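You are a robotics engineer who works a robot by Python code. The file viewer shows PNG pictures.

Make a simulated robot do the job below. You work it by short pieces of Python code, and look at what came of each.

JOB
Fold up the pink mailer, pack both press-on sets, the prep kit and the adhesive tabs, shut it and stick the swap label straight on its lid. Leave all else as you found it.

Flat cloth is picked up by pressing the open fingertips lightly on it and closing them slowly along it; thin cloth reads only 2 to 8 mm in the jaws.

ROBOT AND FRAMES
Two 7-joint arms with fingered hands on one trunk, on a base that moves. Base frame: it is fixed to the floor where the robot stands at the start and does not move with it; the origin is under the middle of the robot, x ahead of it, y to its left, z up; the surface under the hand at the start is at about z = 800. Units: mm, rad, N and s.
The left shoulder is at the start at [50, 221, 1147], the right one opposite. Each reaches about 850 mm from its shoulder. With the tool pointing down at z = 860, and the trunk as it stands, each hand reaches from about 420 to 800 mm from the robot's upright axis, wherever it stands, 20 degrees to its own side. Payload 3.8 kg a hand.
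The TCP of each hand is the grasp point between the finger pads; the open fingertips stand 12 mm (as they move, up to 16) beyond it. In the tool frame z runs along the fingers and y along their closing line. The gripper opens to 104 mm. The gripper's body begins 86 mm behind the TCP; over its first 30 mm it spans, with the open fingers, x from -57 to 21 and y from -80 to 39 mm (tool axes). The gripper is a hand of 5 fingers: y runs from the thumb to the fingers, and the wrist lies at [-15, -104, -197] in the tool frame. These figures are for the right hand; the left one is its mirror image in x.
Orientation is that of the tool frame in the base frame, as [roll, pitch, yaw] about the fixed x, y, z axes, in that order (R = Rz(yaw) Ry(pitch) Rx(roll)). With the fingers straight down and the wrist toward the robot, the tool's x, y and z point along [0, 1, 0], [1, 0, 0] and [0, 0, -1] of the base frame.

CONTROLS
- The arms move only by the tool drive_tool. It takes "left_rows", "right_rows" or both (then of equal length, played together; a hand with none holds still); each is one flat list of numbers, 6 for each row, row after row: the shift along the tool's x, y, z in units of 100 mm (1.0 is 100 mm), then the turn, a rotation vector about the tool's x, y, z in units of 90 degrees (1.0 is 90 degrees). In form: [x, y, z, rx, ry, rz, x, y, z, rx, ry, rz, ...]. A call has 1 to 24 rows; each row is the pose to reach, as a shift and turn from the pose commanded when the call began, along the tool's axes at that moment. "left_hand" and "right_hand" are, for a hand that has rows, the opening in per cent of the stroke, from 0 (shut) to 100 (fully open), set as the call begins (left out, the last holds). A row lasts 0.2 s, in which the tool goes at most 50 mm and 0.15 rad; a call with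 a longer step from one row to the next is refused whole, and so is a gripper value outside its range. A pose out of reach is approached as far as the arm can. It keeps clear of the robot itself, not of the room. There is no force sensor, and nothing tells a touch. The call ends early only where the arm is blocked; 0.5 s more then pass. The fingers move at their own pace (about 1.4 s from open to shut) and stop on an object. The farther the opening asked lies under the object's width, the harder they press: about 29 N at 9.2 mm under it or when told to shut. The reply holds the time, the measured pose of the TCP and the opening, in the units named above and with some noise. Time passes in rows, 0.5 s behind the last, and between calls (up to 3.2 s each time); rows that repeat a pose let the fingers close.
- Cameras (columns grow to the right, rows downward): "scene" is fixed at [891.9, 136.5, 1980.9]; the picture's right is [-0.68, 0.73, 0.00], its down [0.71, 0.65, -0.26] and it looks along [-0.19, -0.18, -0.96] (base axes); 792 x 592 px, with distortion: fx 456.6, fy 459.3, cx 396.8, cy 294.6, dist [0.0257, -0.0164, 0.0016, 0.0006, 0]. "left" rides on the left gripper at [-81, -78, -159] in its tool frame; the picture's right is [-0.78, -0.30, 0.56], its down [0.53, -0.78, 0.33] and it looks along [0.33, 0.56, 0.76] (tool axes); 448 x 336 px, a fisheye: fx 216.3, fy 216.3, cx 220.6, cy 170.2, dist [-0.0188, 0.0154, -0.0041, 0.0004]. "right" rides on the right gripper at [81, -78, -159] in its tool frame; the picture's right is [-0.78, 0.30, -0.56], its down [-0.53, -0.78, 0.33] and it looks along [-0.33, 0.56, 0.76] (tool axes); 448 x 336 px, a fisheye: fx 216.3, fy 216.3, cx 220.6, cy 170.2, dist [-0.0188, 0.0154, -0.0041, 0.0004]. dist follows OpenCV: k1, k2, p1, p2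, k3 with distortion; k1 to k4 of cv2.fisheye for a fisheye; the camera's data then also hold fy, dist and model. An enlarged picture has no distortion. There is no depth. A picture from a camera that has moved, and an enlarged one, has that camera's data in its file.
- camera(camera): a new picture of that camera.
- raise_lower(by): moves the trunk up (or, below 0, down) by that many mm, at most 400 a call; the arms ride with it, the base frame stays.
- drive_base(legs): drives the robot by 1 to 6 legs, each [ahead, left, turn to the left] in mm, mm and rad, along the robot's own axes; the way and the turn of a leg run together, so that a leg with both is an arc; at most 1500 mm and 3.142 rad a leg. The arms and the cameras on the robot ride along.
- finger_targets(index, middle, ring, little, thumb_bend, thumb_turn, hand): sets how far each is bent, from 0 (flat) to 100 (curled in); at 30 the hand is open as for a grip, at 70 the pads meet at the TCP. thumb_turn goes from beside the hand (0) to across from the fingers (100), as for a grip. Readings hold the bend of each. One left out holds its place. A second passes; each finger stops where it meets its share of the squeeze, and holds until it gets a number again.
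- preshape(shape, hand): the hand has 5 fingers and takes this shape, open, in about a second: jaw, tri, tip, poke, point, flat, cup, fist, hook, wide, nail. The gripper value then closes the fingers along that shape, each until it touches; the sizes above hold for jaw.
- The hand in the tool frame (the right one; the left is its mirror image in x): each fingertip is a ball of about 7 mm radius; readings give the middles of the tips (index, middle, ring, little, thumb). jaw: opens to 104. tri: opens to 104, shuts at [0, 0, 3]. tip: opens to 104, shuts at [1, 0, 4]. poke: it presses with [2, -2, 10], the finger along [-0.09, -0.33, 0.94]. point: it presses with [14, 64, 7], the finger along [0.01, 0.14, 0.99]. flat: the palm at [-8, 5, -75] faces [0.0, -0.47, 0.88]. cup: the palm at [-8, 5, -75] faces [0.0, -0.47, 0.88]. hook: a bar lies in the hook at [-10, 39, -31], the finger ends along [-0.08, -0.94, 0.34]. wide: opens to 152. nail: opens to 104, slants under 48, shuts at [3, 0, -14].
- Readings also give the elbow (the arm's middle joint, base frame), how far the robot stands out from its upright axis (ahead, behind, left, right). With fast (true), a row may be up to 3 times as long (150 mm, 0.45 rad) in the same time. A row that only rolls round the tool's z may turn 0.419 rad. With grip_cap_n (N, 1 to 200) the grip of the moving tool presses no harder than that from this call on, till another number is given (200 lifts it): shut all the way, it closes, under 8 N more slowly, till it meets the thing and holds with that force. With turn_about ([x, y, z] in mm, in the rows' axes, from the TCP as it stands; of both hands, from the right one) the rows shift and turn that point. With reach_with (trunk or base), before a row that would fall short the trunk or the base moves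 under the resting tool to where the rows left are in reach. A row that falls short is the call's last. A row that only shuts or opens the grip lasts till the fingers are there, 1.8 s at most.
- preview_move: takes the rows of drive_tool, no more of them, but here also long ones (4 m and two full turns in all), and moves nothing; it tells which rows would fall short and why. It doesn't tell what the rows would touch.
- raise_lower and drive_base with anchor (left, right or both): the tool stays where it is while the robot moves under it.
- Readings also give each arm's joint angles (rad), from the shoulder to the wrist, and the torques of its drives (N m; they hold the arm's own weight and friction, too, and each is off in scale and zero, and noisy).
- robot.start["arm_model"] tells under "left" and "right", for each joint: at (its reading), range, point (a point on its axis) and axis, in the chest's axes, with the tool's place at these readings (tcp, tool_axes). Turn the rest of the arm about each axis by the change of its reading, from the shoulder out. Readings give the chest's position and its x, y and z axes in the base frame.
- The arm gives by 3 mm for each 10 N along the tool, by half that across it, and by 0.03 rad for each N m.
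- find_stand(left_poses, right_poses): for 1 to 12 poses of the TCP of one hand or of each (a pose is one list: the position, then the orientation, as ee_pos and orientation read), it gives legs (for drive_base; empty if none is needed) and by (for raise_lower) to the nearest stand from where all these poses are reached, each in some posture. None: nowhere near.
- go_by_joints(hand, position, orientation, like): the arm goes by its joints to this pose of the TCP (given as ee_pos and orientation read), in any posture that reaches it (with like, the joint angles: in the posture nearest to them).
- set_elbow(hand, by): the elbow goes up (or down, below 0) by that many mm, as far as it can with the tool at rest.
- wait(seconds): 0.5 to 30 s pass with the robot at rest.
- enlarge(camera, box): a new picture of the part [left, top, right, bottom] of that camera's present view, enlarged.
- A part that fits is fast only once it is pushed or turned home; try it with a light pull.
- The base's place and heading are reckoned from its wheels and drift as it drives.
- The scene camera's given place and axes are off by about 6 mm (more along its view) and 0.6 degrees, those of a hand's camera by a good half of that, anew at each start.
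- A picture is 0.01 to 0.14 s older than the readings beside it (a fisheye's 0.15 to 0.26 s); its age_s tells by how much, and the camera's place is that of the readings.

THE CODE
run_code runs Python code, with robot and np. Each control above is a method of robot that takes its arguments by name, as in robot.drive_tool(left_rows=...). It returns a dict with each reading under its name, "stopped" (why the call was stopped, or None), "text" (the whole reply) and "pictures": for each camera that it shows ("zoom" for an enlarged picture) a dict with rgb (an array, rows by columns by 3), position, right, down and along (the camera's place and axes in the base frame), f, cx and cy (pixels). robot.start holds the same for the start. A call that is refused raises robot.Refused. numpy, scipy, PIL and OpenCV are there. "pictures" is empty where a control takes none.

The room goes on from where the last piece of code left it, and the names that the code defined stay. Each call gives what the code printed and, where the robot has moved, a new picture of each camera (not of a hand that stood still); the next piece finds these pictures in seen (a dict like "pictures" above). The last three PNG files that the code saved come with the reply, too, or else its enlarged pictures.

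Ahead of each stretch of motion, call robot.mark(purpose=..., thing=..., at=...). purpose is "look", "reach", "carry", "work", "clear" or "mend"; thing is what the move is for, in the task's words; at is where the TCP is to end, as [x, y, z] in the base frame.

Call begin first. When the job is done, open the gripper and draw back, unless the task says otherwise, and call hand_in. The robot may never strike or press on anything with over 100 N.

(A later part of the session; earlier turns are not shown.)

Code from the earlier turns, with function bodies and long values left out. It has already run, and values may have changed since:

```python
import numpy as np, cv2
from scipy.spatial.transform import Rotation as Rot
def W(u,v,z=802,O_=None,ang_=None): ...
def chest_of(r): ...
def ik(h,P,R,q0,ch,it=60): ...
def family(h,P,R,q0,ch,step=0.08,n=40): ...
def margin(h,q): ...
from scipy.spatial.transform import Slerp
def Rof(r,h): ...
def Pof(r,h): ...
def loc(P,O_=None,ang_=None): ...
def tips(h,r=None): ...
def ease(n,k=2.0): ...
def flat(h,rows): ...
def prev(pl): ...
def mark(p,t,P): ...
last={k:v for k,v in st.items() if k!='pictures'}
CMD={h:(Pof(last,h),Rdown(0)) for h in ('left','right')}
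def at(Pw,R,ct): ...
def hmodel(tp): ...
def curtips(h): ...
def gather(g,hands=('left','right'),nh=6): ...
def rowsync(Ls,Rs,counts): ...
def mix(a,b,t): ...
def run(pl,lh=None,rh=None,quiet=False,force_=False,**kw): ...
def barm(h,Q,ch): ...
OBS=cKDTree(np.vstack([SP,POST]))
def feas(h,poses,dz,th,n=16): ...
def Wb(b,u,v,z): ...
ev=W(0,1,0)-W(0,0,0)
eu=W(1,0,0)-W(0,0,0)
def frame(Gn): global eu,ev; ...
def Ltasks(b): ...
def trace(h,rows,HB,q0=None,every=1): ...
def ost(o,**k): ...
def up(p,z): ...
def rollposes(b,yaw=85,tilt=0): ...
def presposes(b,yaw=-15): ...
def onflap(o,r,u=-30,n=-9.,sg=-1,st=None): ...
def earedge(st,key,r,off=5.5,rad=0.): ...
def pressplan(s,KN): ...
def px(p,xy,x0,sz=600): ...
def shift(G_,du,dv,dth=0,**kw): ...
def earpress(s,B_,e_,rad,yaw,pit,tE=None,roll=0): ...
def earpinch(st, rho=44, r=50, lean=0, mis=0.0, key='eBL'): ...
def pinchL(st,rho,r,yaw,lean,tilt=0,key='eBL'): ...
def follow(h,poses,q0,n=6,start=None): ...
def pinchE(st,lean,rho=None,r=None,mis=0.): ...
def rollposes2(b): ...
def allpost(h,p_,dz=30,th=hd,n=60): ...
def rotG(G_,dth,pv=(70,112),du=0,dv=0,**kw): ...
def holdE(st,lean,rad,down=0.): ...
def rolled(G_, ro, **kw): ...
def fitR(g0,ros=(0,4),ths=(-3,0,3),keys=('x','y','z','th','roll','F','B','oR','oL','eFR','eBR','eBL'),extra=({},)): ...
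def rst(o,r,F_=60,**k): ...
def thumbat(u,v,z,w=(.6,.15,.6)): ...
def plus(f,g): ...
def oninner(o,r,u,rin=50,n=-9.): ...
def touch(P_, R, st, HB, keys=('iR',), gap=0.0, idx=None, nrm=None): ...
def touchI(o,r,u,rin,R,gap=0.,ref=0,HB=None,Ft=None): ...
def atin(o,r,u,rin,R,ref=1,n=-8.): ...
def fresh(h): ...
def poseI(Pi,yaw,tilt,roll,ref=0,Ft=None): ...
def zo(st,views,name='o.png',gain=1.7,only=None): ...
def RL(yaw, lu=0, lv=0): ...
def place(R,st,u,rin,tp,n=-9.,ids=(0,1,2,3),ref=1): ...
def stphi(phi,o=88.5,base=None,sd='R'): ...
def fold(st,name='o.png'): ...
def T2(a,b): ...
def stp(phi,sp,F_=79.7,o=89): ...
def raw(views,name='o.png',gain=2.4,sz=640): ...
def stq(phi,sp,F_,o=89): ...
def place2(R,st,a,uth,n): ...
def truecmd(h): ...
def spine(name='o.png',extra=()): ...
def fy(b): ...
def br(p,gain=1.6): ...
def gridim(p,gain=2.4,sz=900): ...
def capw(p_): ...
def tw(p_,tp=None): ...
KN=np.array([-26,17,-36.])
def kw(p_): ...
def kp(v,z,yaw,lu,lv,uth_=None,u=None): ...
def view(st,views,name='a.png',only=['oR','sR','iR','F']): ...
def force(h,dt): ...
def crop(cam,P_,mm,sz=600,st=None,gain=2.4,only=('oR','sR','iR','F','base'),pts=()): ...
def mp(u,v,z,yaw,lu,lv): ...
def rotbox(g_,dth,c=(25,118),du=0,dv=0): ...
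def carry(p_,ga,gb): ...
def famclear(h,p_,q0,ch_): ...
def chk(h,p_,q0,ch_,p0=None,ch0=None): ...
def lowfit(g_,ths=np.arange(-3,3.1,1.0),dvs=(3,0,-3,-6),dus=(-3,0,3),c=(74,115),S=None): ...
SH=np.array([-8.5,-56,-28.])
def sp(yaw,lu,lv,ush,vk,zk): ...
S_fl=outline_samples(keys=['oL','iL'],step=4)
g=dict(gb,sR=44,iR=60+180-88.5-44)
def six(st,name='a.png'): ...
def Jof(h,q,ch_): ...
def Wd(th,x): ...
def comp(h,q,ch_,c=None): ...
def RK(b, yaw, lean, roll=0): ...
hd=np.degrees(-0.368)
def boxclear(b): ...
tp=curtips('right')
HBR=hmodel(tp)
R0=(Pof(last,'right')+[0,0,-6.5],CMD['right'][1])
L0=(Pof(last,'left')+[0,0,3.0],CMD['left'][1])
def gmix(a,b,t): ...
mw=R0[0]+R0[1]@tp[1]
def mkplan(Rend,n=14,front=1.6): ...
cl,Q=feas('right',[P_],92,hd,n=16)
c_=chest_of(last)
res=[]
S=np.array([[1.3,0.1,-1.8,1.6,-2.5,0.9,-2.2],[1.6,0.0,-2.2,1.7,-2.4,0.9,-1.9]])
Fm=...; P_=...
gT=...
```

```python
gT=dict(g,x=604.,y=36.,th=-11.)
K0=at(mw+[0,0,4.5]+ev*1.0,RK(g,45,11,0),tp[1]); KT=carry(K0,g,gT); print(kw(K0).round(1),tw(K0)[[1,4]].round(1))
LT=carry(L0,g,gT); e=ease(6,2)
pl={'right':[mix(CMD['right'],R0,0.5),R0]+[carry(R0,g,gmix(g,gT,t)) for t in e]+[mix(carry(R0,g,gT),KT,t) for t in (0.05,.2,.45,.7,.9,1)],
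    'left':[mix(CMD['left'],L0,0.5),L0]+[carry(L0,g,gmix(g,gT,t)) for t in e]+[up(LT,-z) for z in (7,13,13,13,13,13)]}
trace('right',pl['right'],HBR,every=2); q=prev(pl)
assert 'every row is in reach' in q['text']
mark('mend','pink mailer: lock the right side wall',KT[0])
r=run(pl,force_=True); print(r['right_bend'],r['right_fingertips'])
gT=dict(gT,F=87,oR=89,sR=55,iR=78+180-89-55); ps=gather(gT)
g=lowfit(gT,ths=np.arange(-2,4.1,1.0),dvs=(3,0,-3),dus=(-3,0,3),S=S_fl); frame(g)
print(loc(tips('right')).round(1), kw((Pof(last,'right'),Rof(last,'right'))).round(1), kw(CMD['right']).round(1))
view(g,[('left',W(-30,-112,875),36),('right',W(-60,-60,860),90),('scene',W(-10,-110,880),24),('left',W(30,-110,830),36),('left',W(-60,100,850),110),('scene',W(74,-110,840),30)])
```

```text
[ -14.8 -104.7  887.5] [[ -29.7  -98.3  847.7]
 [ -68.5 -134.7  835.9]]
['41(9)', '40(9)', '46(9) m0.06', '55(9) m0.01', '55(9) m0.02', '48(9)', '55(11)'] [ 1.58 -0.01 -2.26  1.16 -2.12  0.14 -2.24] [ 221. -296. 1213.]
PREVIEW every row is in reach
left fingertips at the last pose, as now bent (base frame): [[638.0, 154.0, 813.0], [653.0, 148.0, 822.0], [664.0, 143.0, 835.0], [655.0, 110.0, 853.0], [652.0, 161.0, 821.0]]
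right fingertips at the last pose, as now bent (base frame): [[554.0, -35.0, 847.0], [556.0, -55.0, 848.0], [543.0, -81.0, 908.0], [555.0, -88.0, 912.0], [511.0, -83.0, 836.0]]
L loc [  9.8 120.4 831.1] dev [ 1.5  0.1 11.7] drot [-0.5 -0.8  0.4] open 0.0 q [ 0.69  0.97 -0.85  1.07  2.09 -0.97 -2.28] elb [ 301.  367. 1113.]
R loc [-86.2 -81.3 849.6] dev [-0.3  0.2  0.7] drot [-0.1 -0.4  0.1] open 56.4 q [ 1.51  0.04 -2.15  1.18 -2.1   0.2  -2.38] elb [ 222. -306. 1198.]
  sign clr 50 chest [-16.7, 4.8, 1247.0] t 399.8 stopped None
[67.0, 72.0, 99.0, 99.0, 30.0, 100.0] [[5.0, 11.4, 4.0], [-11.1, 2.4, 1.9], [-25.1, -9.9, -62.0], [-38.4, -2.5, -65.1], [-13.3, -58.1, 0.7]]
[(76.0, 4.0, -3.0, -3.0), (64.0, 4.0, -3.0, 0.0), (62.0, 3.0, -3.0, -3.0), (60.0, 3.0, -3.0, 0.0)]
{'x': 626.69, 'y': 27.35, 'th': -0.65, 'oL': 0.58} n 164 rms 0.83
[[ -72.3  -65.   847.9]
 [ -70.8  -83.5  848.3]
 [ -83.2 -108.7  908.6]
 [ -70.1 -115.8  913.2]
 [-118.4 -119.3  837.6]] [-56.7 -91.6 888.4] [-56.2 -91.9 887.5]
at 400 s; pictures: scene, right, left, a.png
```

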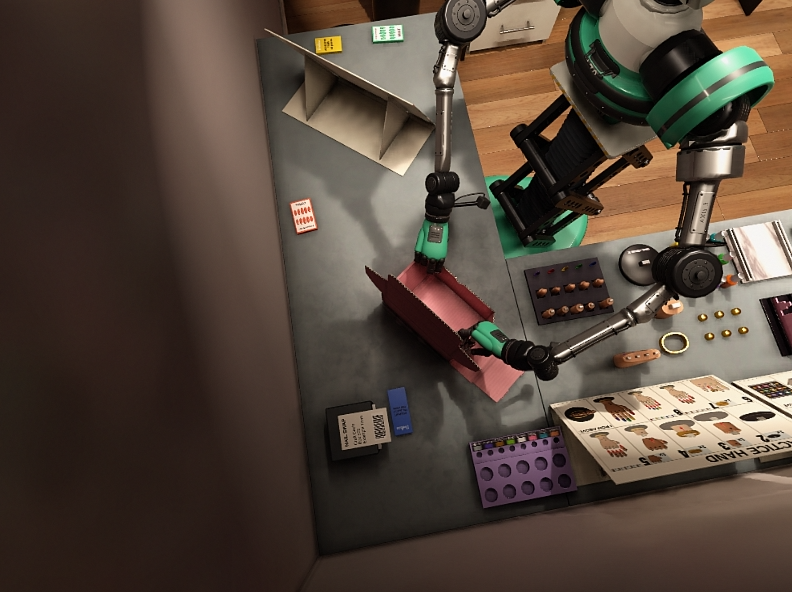

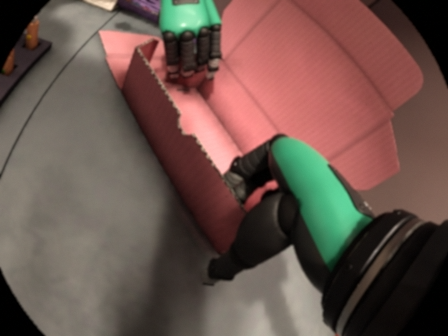

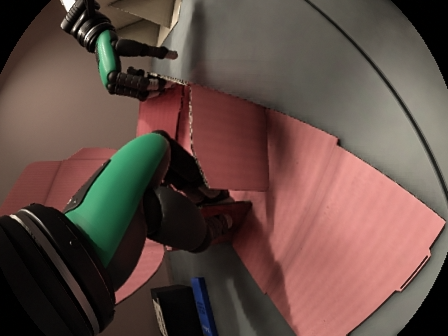

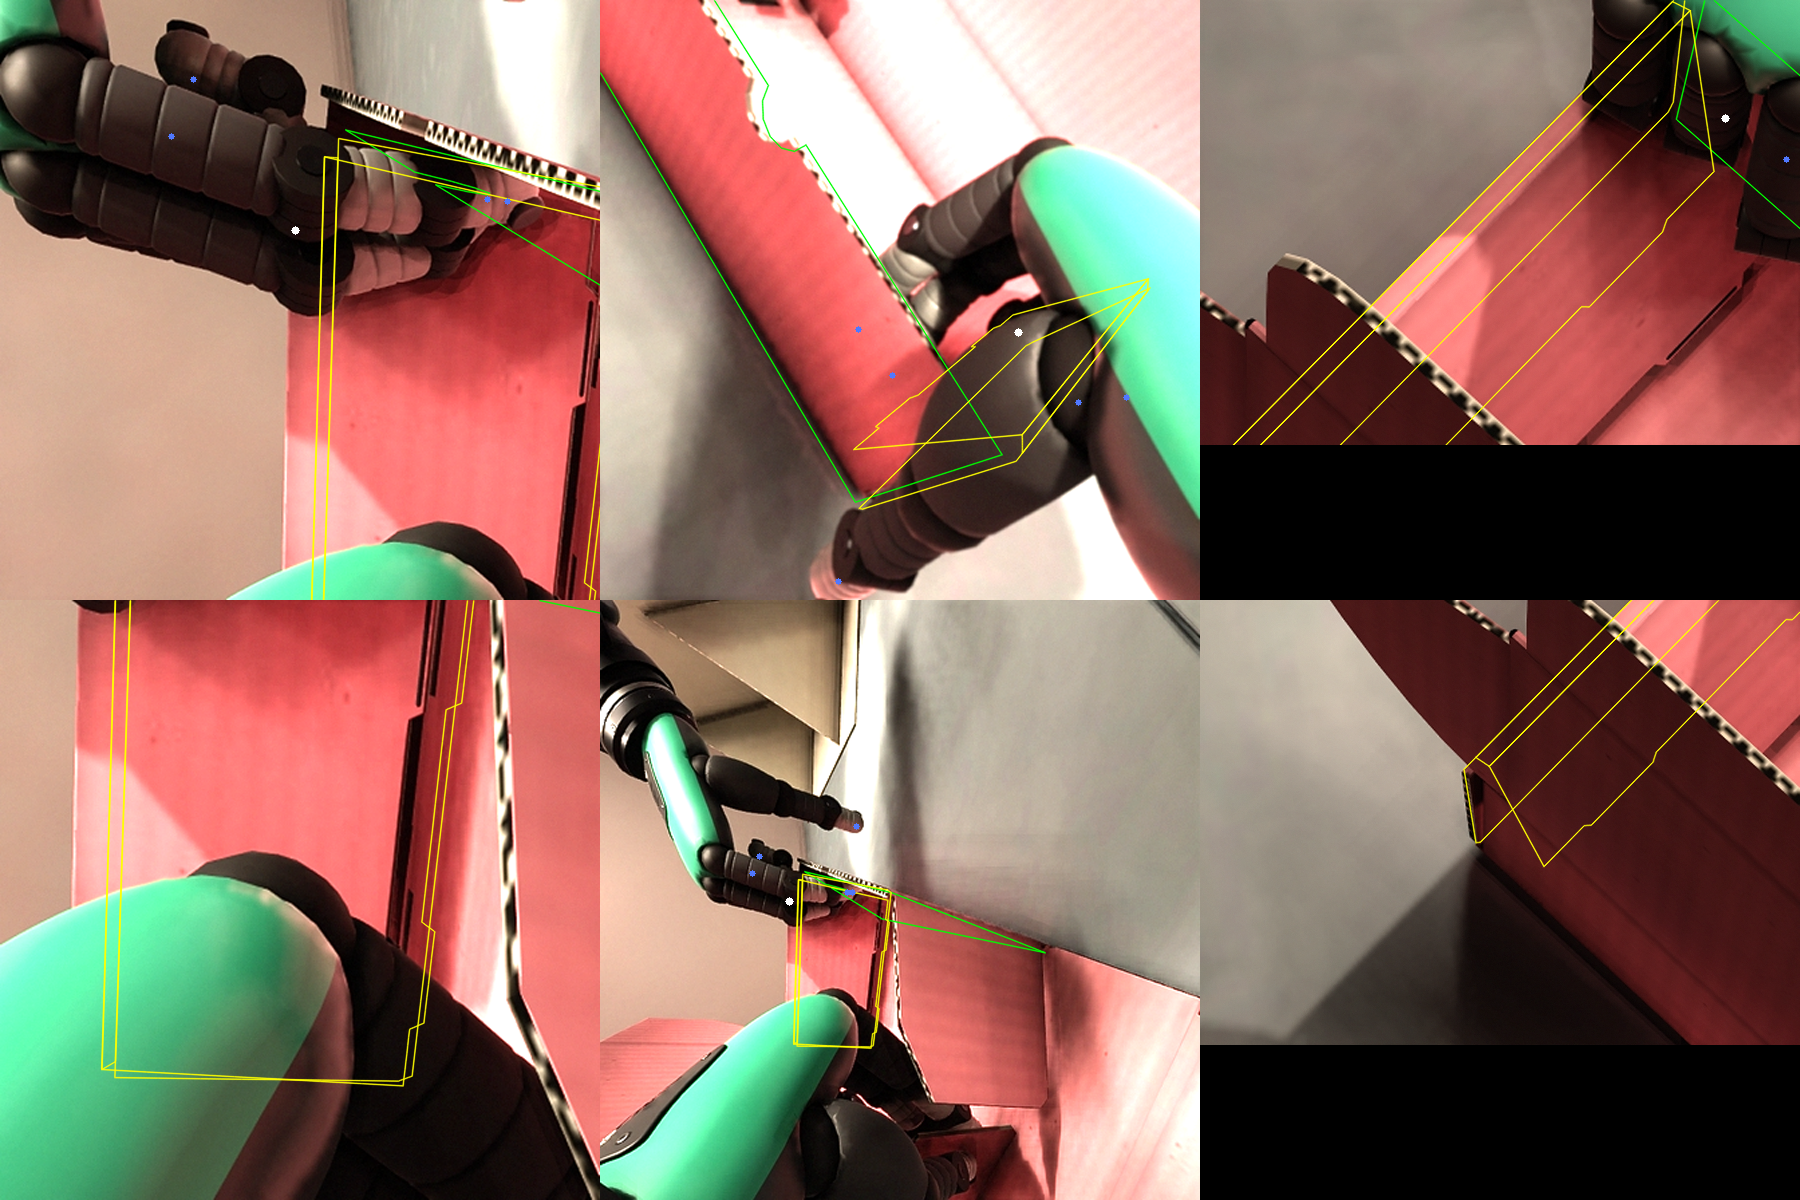

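```python
g=dict(g,F=81,oR=88.5,sR=43,iR=58+180-88.5-43,B=91)
tp=curtips('right'); HBR=hmodel(tp); print(tp); print(loc(tips('left')).round(1))
for dth in (0,-6,-11):
    b=rotbox(g,dth,c=(74.5,115))
    A1=sp(24,6,4,-88.8,-91,895); A2=sp(10,4,8,-88.5,-114.0,894); uk=kw(A2)[0]
    D1=at(W(uk,-113,876),RL(24,16,2),KN); Kp=at(W(uk,-111,876),RK(g,44,13,0),KN)
    rows=[carry(p_,g,b) for p_ in [A1,mix(A1,A2,.5),A2,mix(A2,D1,.5),D1,mix(D1,Kp,.33),mix(D1,Kp,.66),Kp,up(Kp,-12),up(Kp,-26)]]
    rows=[mix(CMD['right'],rows[0],.5)]+rows
    print(dth); qq=trace('right',rows,HBR); q=robot.preview_move(right_rows=flat('right',rows)); print('   ',q['text'][:250].split('\n')[0])
```

```text
[[  5.   11.4   4. ]
 [-11.1   2.4   1.9]
 [-25.1  -9.9 -62. ]
 [-38.4  -2.5 -65.1]
 [-13.3 -58.1   0.7]]
[[ 11.8 125.  824.8]
 [ 26.1 122.  834. ]
 [ 37.3 117.6 846.3]
 [ 29.9  83.1 864.1]
 [ 24.5 135.  832.3]]
0
['67(9)', '80(9)', '82(9)', '82(9)', '74(9)', '50(9)', '54(9)', '63(11) m0.04', '58(11) m0.00', '53(9) m0.00', '49(9) m0.00'] [ 1.41 -0.23 -2.57  0.57 -2.66 -0.38 -1.59] [ 222. -236. 1161.]
    every row is in reach
-6
['53(9)', '64(9)', '61(9)', '58(9)', '53(9)', '47(9)', '42(9)', '46(9)', '63(11)', '59(11)', '54(9) m0.08'] [ 1.51 -0.15 -2.49  0.9  -2.2  -0.12 -2.03] [ 226. -259. 1190.]
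    every row is in reach
-11
['49(9)', '65(9)', '62(9)', '60(9)', '58(9)', '56(9) m0.03', '47(9)', '42(9)', '46(9)', '41(9)', '38(9)'] [ 1.4   0.   -2.15  1.06 -2.42  0.16 -2.11] [ 213. -294. 1165.]
    every row is in reach
at 400 s; pictures: scene
```

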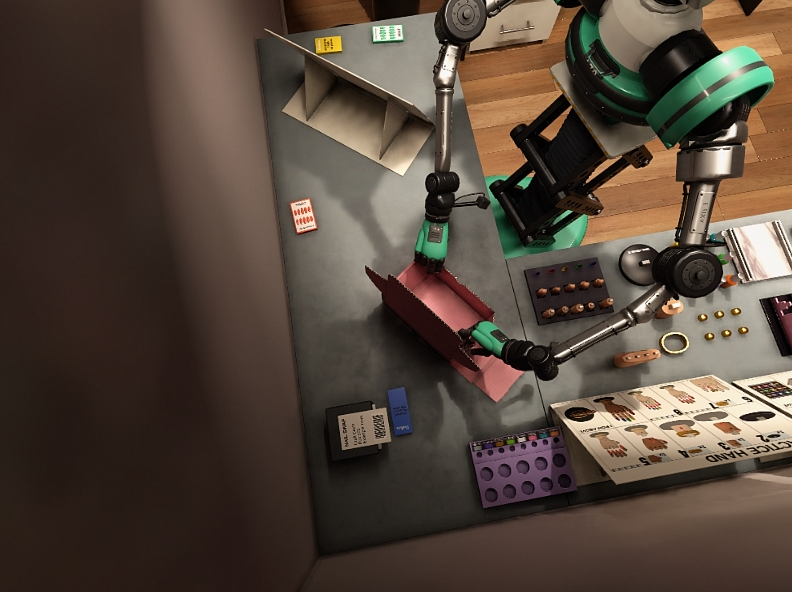

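```python
Lu=(np.r_[CMD['left'][0][:2],836.5],CMD['left'][1])
P0=CMD['right']; i0=P0[0]+P0[1]@tp[0]
e=ease(8,2); rows=[P0,(P0[0]-eu*2,P0[1])]
for t in e:
    Rr=Slerp([0,1],Rot.from_matrix([P0[1],RL(32,8,5)]))(t).as_matrix()
    rows.append(carry(at(i0-eu*(2+2*t),Rr,tp[0]),g,rotbox(g,-12*t,c=(74.5,115))))
pl={'right':rows,'left':[mix(CMD['left'],Lu,0.6),Lu]+[Lu]*8}
trace('right',rows,HBR,every=2); q=prev(pl); assert 'every row is in reach' in q['text']
mark('mend','pink mailer: turn it for the right hand',rows[-1][0])
r=run(pl,force_=True)
gE=rotbox(dict(g,F=78,oL=3),-11,c=(74.5,115)); ps=gather(gE)
g=lowfit(gE,ths=np.arange(-2,10.1,1.0),dvs=(3,0,-3,-6),dus=(-6,-3,0,3),S=S_fl); frame(g)
print(loc(tips('right')).round(1)); print(loc(tips('left')).round(1))
view(g,[('left',W(-30,-112,875),36),('right',W(-60,-60,860),90),('scene',W(-10,-110,880),24),('left',W(30,-110,830),36),('left',W(-60,100,850),110),('scene',W(74,-110,840),30)])
```

```text
['53(11)', '50(11)', '47(9)', '52(9)', '59(9)'] [ 1.32  0.09 -1.87  1.39 -2.63  0.7  -1.95] [ 201. -313. 1150.]
PREVIEW every row is in reach
left fingertips at the last pose, as now bent (base frame): [[639.0, 153.0, 830.0], [653.0, 148.0, 839.0], [664.0, 144.0, 852.0], [655.0, 110.0, 870.0], [651.0, 161.0, 837.0]]
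right fingertips at the last pose, as now bent (base frame): [[516.0, -2.0, 847.0], [513.0, -19.0, 848.0], [496.0, -40.0, 909.0], [506.0, -51.0, 913.0], [457.0, -42.0, 840.0]]
L loc [ 15.9 126.4 835.2] dev [ 1.5  0.4 -1.3] drot [ 0.   0.2 -0.1] open 0.0 q [ 0.7   0.99 -0.85  1.1   2.07 -0.99 -2.24] elb [ 302.  369. 1116.]
R loc [-119.7  -38.1  850.1] dev [0.1 0.6 0.9] drot [-0.1 -0.2  0.1] open 58.6 q [ 1.32  0.1  -1.87  1.41 -2.64  0.71 -1.94] elb [ 206. -317. 1150.]
  sign clr 58 chest [-13.8, 4.1, 1247.3] t 403.0 stopped None
[(51.0, 2.0, 0.0, -3.0), (50.0, -1.0, -3.0, -6.0), (49.0, 0.0, -6.0, -6.0), (48.0, -1.0, -6.0, -6.0)]
{'x': 599.92, 'y': 39.59, 'th': -12.27, 'oL': 11.54} n 74 rms 0.19
[[ -72.7  -55.5  848.5]
 [ -71.1  -74.   848.7]
 [ -84.9  -99.5  909.7]
 [ -72.2 -107.3  914. ]
 [-122.6 -108.9  839.8]]
[[ 14.3 119.5 828.8]
 [ 30.4 117.7 838.3]
 [ 42.1 115.7 849.9]
 [ 41.6  81.2 867.6]
 [ 25.6 131.1 836.3]]
at 403 s; pictures: scene, right, left, a.png
```

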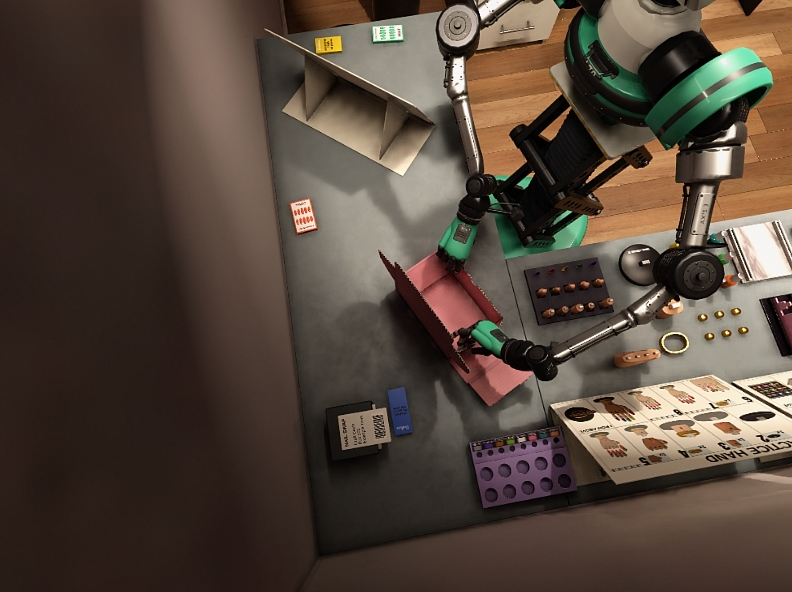

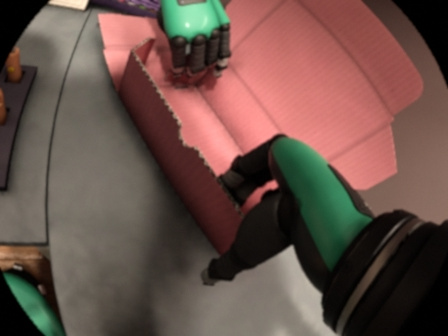

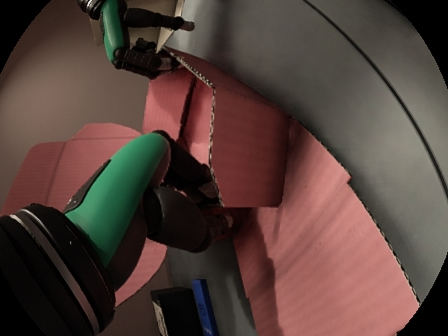

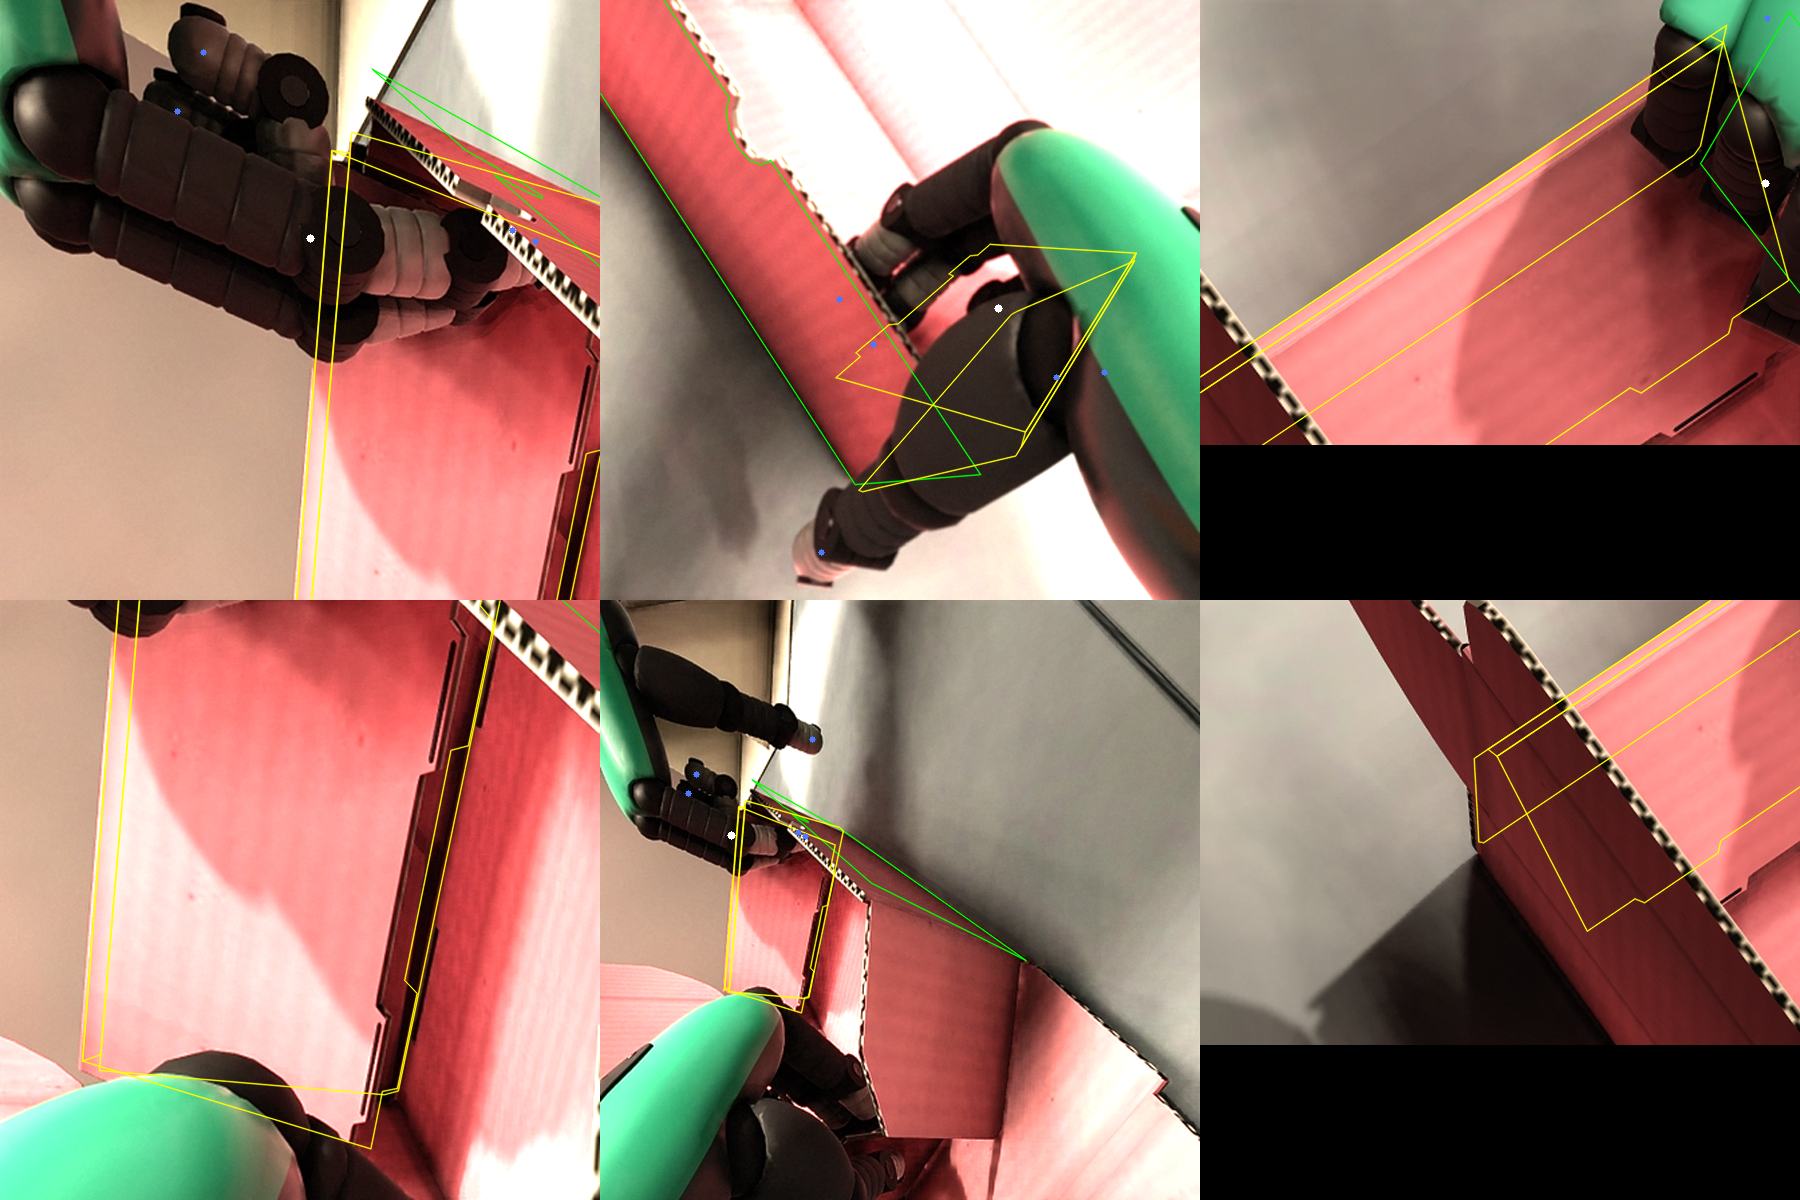

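```python
g=dict(rotbox(g,0.4,c=(74.5,115)),F=81); frame(g); tp=curtips('right')
A1=sp(24,6,4,-89.5,-91,895); A2=sp(9,4,9,-89.3,-114.3,894)
print(kw(A2).round(1),tw(A2)[[0,1,4]].round(1))
L6=(np.r_[CMD['left'][0][:2],821.5],CMD['left'][1])
pl=rowsync([L6,L6,L6],[mix(CMD['right'],A1,0.2),A1,A2],[2,5,6]); trace('right',pl['right'],HBR,every=2); q=prev(pl); assert 'every row is in reach' in q['text']
mark('mend','pink mailer: lock the right side wall',A2[0])
r=run(pl,force_=True); print(r['right_bend'],r['right_fingertips'])
g=dict(g,F=88,oR=88.5,sR=44,iR=62+180-88.5-44,oL=2)
ps=gather(g); g=lowfit(g,ths=np.arange(-1,3.1,1.0),dvs=(3,0,-3),dus=(-3,0,3),S=S_fl); frame(g)
print(loc(tips('right')).round(1), kw((Pof(last,'right'),Rof(last,'right'))).round(1), kw(CMD['right']).round(1))
view(g,[('left',W(-30,-112,875),36),('right',W(-60,-60,860),90),('scene',W(-10,-110,880),24),('left',W(30,-110,830),36),('left',W(-60,100,850),110),('scene',W(74,-110,840),30)])
```

```text
[ -15.2 -114.3  894. ] [[ -21.6  -77.2  859. ]
 [ -27.1  -94.9  857.5]
 [ -88.6 -107.   852.7]]
['58(9)', '57(9)', '57(9)', '59(9)', '57(9)', '55(9)', '54(9)'] [ 1.3   0.04 -1.77  1.23 -2.53  0.83 -1.77] [ 208. -298. 1147.]
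PREVIEW every row is in reach
left fingertips at the last pose, as now bent (base frame): [[639.0, 153.0, 816.0], [653.0, 147.0, 825.0], [664.0, 143.0, 837.0], [655.0, 110.0, 855.0], [651.0, 161.0, 822.0]]
right fingertips at the last pose, as now bent (base frame): [[564.0, -33.0, 859.0], [554.0, -49.0, 857.0], [533.0, -71.0, 917.0], [539.0, -85.0, 919.0], [492.0, -48.0, 853.0]]
L loc [ 18.2 120.2 830.6] dev [ 0.7 -0.3  9.1] drot [-0.3 -0.6 -0.1] open 0.0 q [ 0.69  0.97 -0.84  1.08  2.08 -0.98 -2.27] elb [ 302.  366. 1110.]
R loc [-35.  -85.6 862.3] dev [-1.5  0.1  1.6] drot [ 0.1 -0.2  0.1] open 58.4 q [ 1.3   0.04 -1.77  1.23 -2.53  0.82 -1.77] elb [ 209. -301. 1146.]
  sign clr 55 chest [-16.1, 5.0, 1248.5] t 406.1 stopped None
[66.0, 71.0, 99.0, 99.0, 30.0, 100.0] [[5.6, 11.7, 4.2], [-10.4, 4.7, 2.2], [-25.1, -9.9, -62.0], [-38.4, -2.5, -65.1], [-13.3, -58.1, 0.7]]
[(139.0, 2.0, 3.0, 3.0), (134.0, 1.0, 0.0, 3.0), (133.0, 1.0, 3.0, 3.0), (125.0, 0.0, 0.0, 0.0)]
{'x': 606.55, 'y': 36.88, 'th': -10.01, 'oL': 3.0} n 131 rms 0.70
[[ -32.8  -76.   860.1]
 [ -37.9  -92.8  859.1]
 [ -55.4 -118.9  918.8]
 [ -46.6 -131.6  920.6]
 [ -99.7 -103.   854.1]] [ -26.7 -112.7  895.6] [ -25.1 -112.8  894. ]
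at 406 s; pictures: scene, right, left, a.png
```

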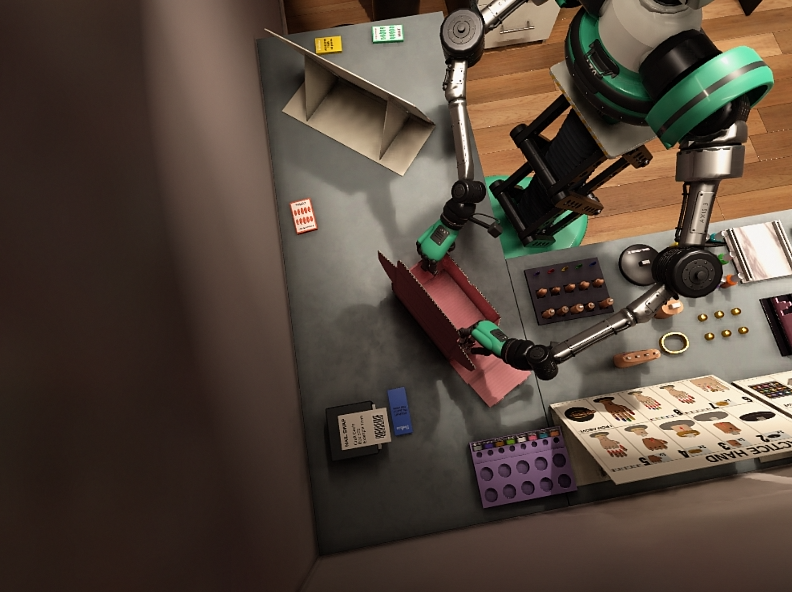

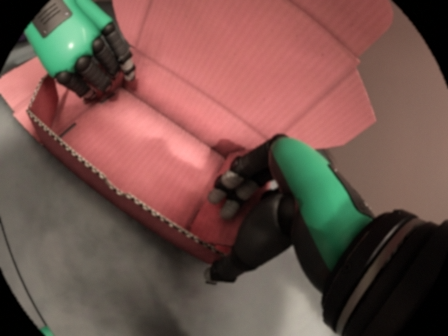

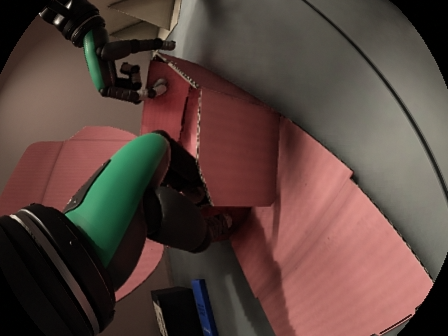

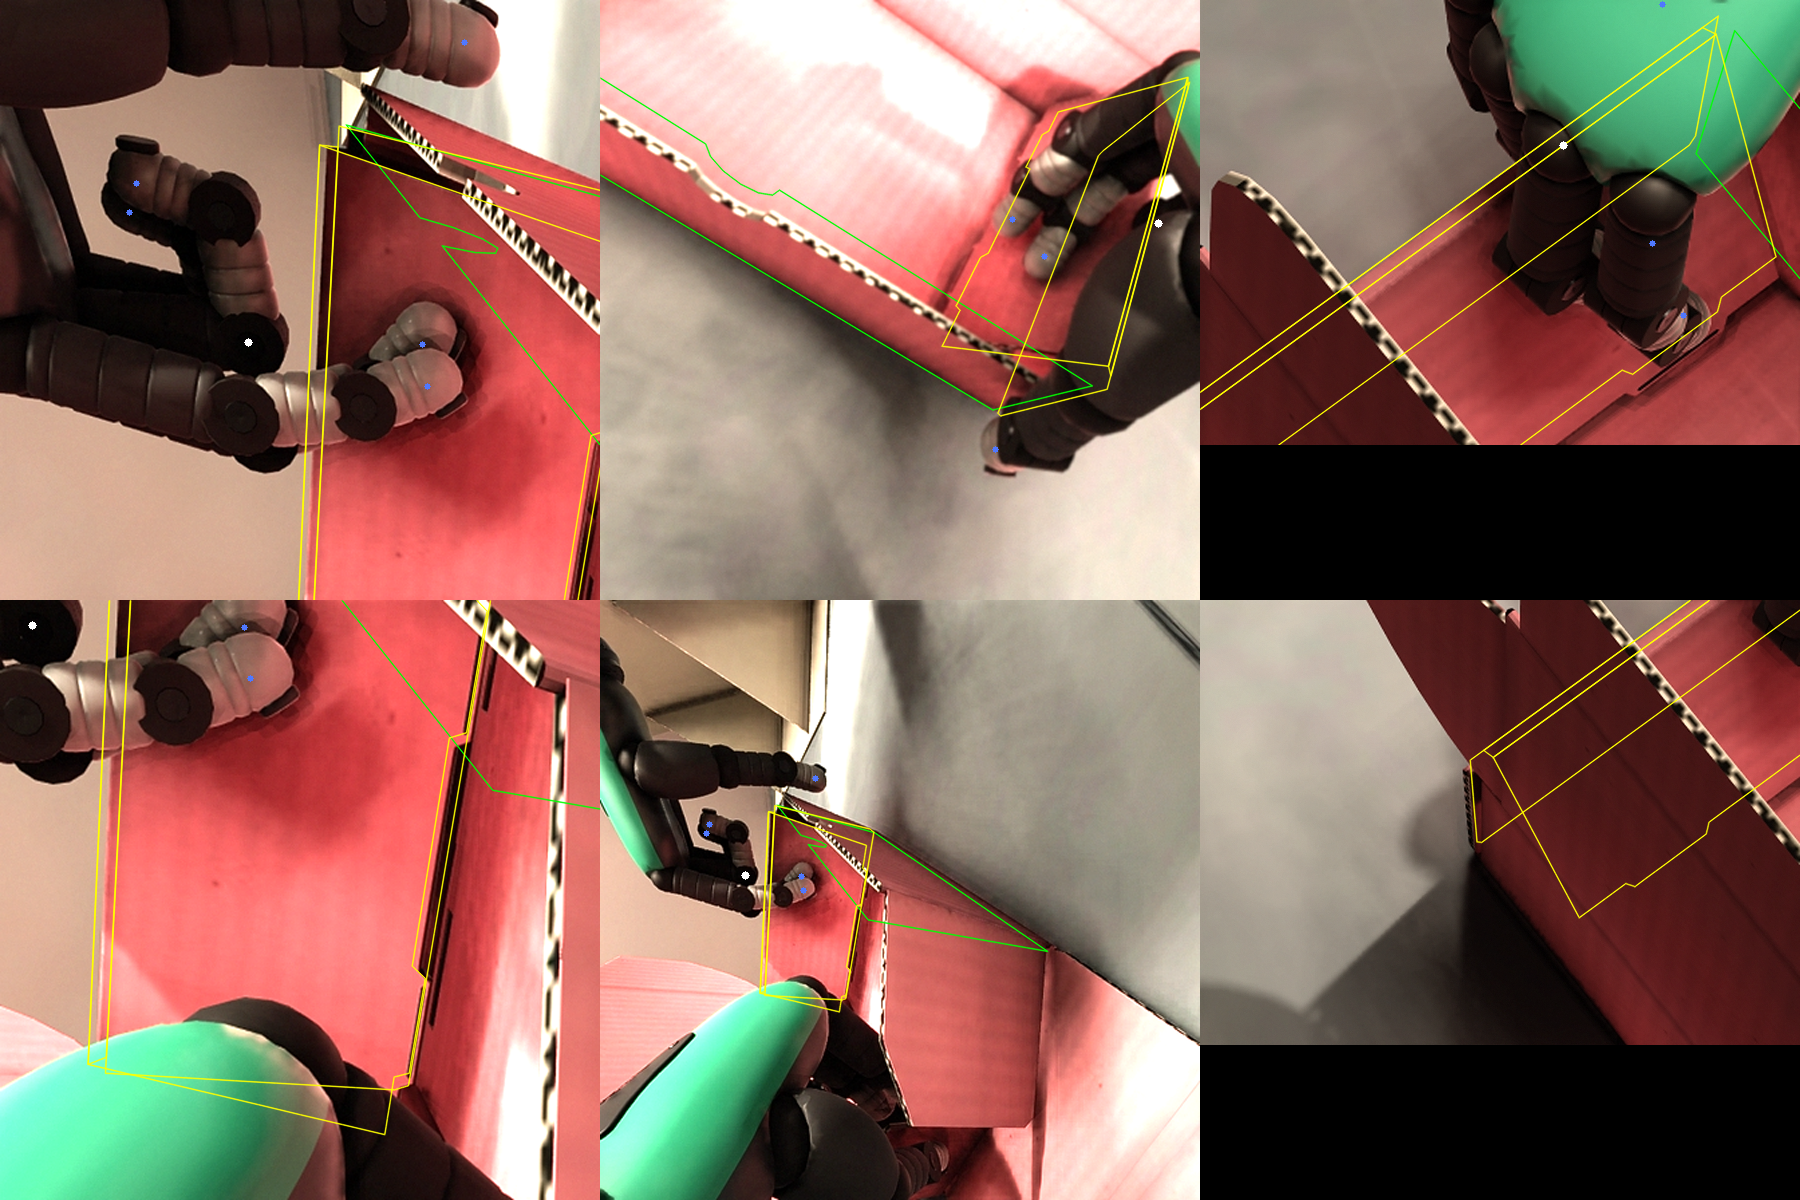

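```python
L7=up(CMD['left'],-3.5)
A3=sp(9,4,11,-89.0,-114.5,894.5)
print(kw(A3).round(1),tw(A3)[[1,4]].round(1))
pl=rowsync([L7,L7],[mix(CMD['right'],A3,0.1),A3],[1,4]); r=run(pl,force_=True); print(r['right_bend'],r['right_fingertips'])
ps=gather(g); g=lowfit(g,ths=np.arange(-1,3.1,1.0),dvs=(3,0,-3),dus=(-3,0,3),S=S_fl); frame(g)
print(loc(tips('right')).round(1), kw((Pof(last,'right'),Rof(last,'right'))).round(1), kw(CMD['right']).round(1))
view(g,[('left',W(-30,-112,875),36),('right',W(-60,-60,860),90),('scene',W(-10,-110,880),24)])
```

```text
[ -14.9 -114.5  894.5] [[ -26.8  -93.8  858.7]
 [ -88.3 -105.7  853.5]]
L loc [ 16.3 120.2 830.7] dev [ 1.1 -0.7 12.7] drot [-0.6 -0.8  0.2] open 0.0 q [ 0.69  0.97 -0.83  1.07  2.08 -0.97 -2.28] elb [ 301.  362. 1111.]
R loc [-36.4 -84.8 863.5] dev [-3.2 -0.   1.3] drot [ 0.1 -0.1 -0.2] open 53.4 q [ 1.3   0.05 -1.76  1.2  -2.49  0.75 -1.81] elb [ 206. -300. 1146.]
  sign clr 51 chest [-17.3, 4.3, 1248.2] t 407.6 stopped None
[66.0, 72.0, 99.0, 99.0, 34.0, 100.0] [[5.6, 11.7, 4.2], [-11.3, 3.3, 1.7], [-25.1, -9.9, -62.0], [-38.4, -2.5, -65.1], [-14.7, -52.7, 0.8]]
[(182.0, 1.0, 0.0, 0.0), (173.0, 1.0, 0.0, 3.0), (162.0, 2.0, 0.0, 0.0), (161.0, -1.0, -3.0, -3.0)]
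{'x': 609.03, 'y': 35.69, 'th': -8.64, 'oL': 2.26} n 165 rms 0.53
[[ -29.8  -75.5  861.6]
 [ -36.1  -93.4  860.1]
 [ -52.3 -120.5  918.7]
 [ -43.5 -133.3  920. ]
 [ -91.1 -103.2  854.8]] [ -23.6 -113.4  895.7] [ -20.3 -113.3  894.5]
at 408 s; pictures: scene, right, a.png
```

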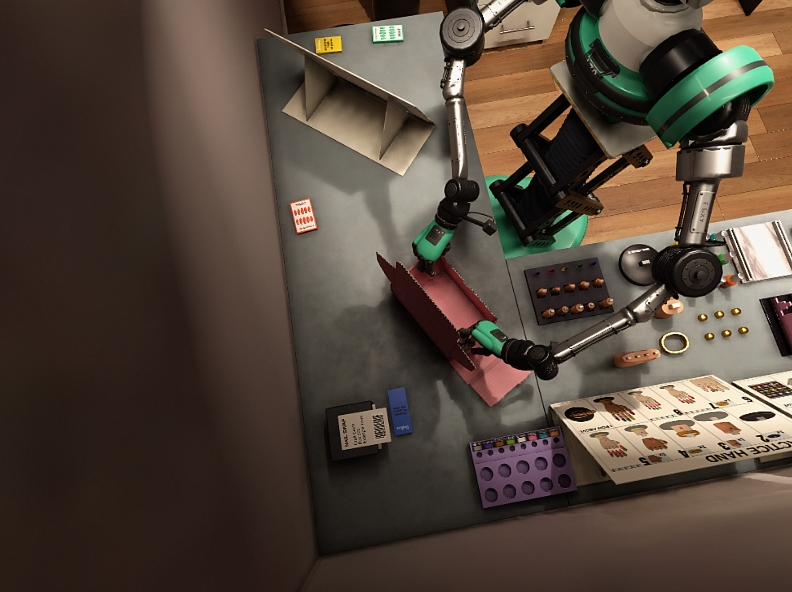

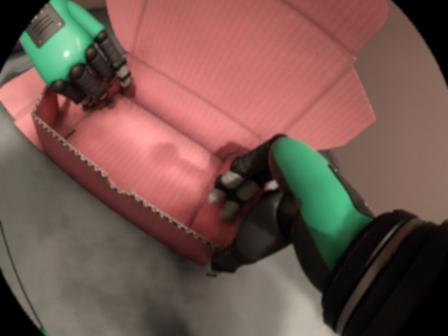

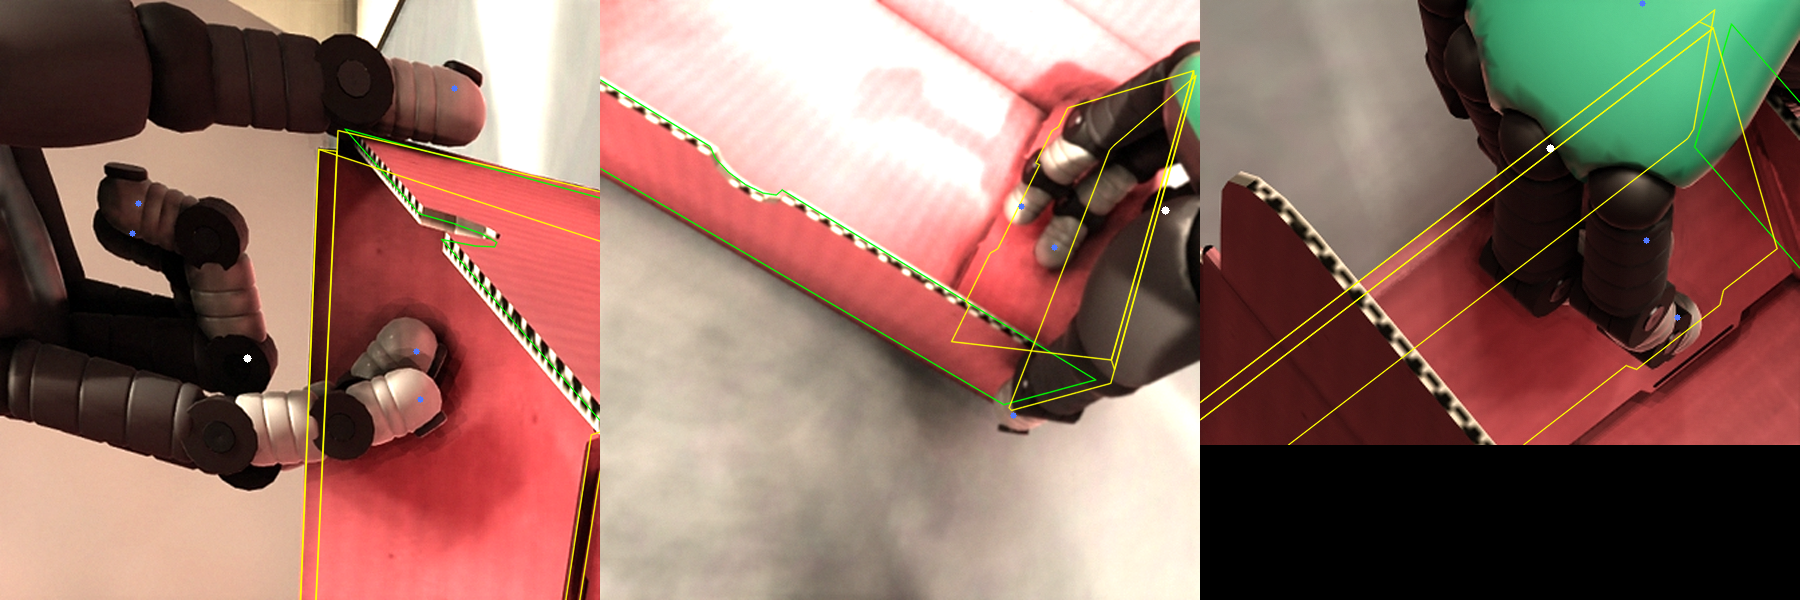

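```python
tp=curtips('right'); uk=-21.0
C1=at(W(uk,-113.6,888),RL(11,4,10),KN); C2=at(W(uk,-113.2,877.5),RL(13,5,8),KN)
D1=at(W(uk-0.5,-112.8,876),RL(28,8,8),KN); Kp=at(W(uk-1,-112.0,876),RK(g,47,14,1),KN)
for b in (C1,up(D1,9),up(Kp,9)): print(tw(b)[[0,1,4]].round(1).tolist(),loc(b[0]+b[1]@SH).round(1))
pl=rowsync(None,[C1,C2,D1,Kp],[2,3,4,5]); trace('right',pl['right']+[up(Kp,-14),up(Kp,-28)],HBR,every=2); q=robot.preview_move(right_rows=flat('right',pl['right']+[up(Kp,-14),up(Kp,-28)])); print(q['text'][:200])
assert 'every row is in reach' in q['text']
mark('work','pink mailer: lock the right side wall',Kp[0])
r=run(pl,force_=True); print(r['right_bend'],r['right_fingertips'])
print(loc(tips('right')).round(1), kw((Pof(last,'right'),Rof(last,'right'))).round(1), kw(CMD['right']).round(1))
six(stq(88,68,87,90))
```

```text
[[-29.4, -76.9, 852.9], [-34.6, -95.2, 851.9], [-88.8, -108.5, 846.6]] [ -95.3 -108.1  875.6]
[[-35.2, -81.7, 846.4], [-35.1, -100.8, 846.3], [-82.6, -129.0, 836.5]] [ -92.4 -128.9  864.5]
[[-42.6, -86.7, 845.3], [-36.1, -104.6, 845.4], [-70.8, -146.8, 832.6]] [ -81.9 -150.4  859.9]
['50(9)', '49(9)', '49(9)', '44(9)', '40(9)', '37(9)', '38(11)', '47(11)'] [ 1.51 -0.08 -2.43  1.   -1.91 -0.11 -2.4 ] [ 222. -277. 1192.]
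every row is in reach
right fingertips at the last pose, as now bent (base frame): [[554.0, -43.0, 808.0], [557.0, -62.0, 808.0], [545.0, -92.0, 867.0], [557.0, -98.0, 871.0], [522.0, -96.0, 795.0]]
L loc [ 16.4 121.  830.4] dev [ 1.  -0.2 12.4] drot [-0.6 -0.9  0.2] open 0.0 q [ 0.69  0.96 -0.83  1.07  2.08 -0.98 -2.28] elb [ 302.  362. 1109.]
R loc [-46.1 -97.9 847.2] dev [0.7 1.7 9.8] drot [-0.  -1.3  0. ] open 58.5 q [ 1.56  0.02 -2.29  1.13 -2.02 -0.01 -2.4 ] elb [ 221. -304. 1210.]
  sign clr 43 chest [-18.8, 6.4, 1247.4] t 411.2 stopped None
[66.0, 71.0, 100.0, 99.0, 35.0, 100.0] [[5.6, 11.7, 4.2], [-10.5, 4.6, 1.9], [-24.8, -9.7, -62.9], [-38.4, -2.5, -65.1], [-18.3, -58.0, -1.5]]
[[ -41.8  -85.   846.2]
 [ -35.1 -101.4  846.5]
 [ -45.2 -133.7  905.4]
 [ -30.8 -138.3  909.3]
 [ -71.  -151.8  833.6]] [ -22.1 -110.4  886.3] [ -22. -112.  876.]
at 411 s; pictures: scene, right, a.png
```

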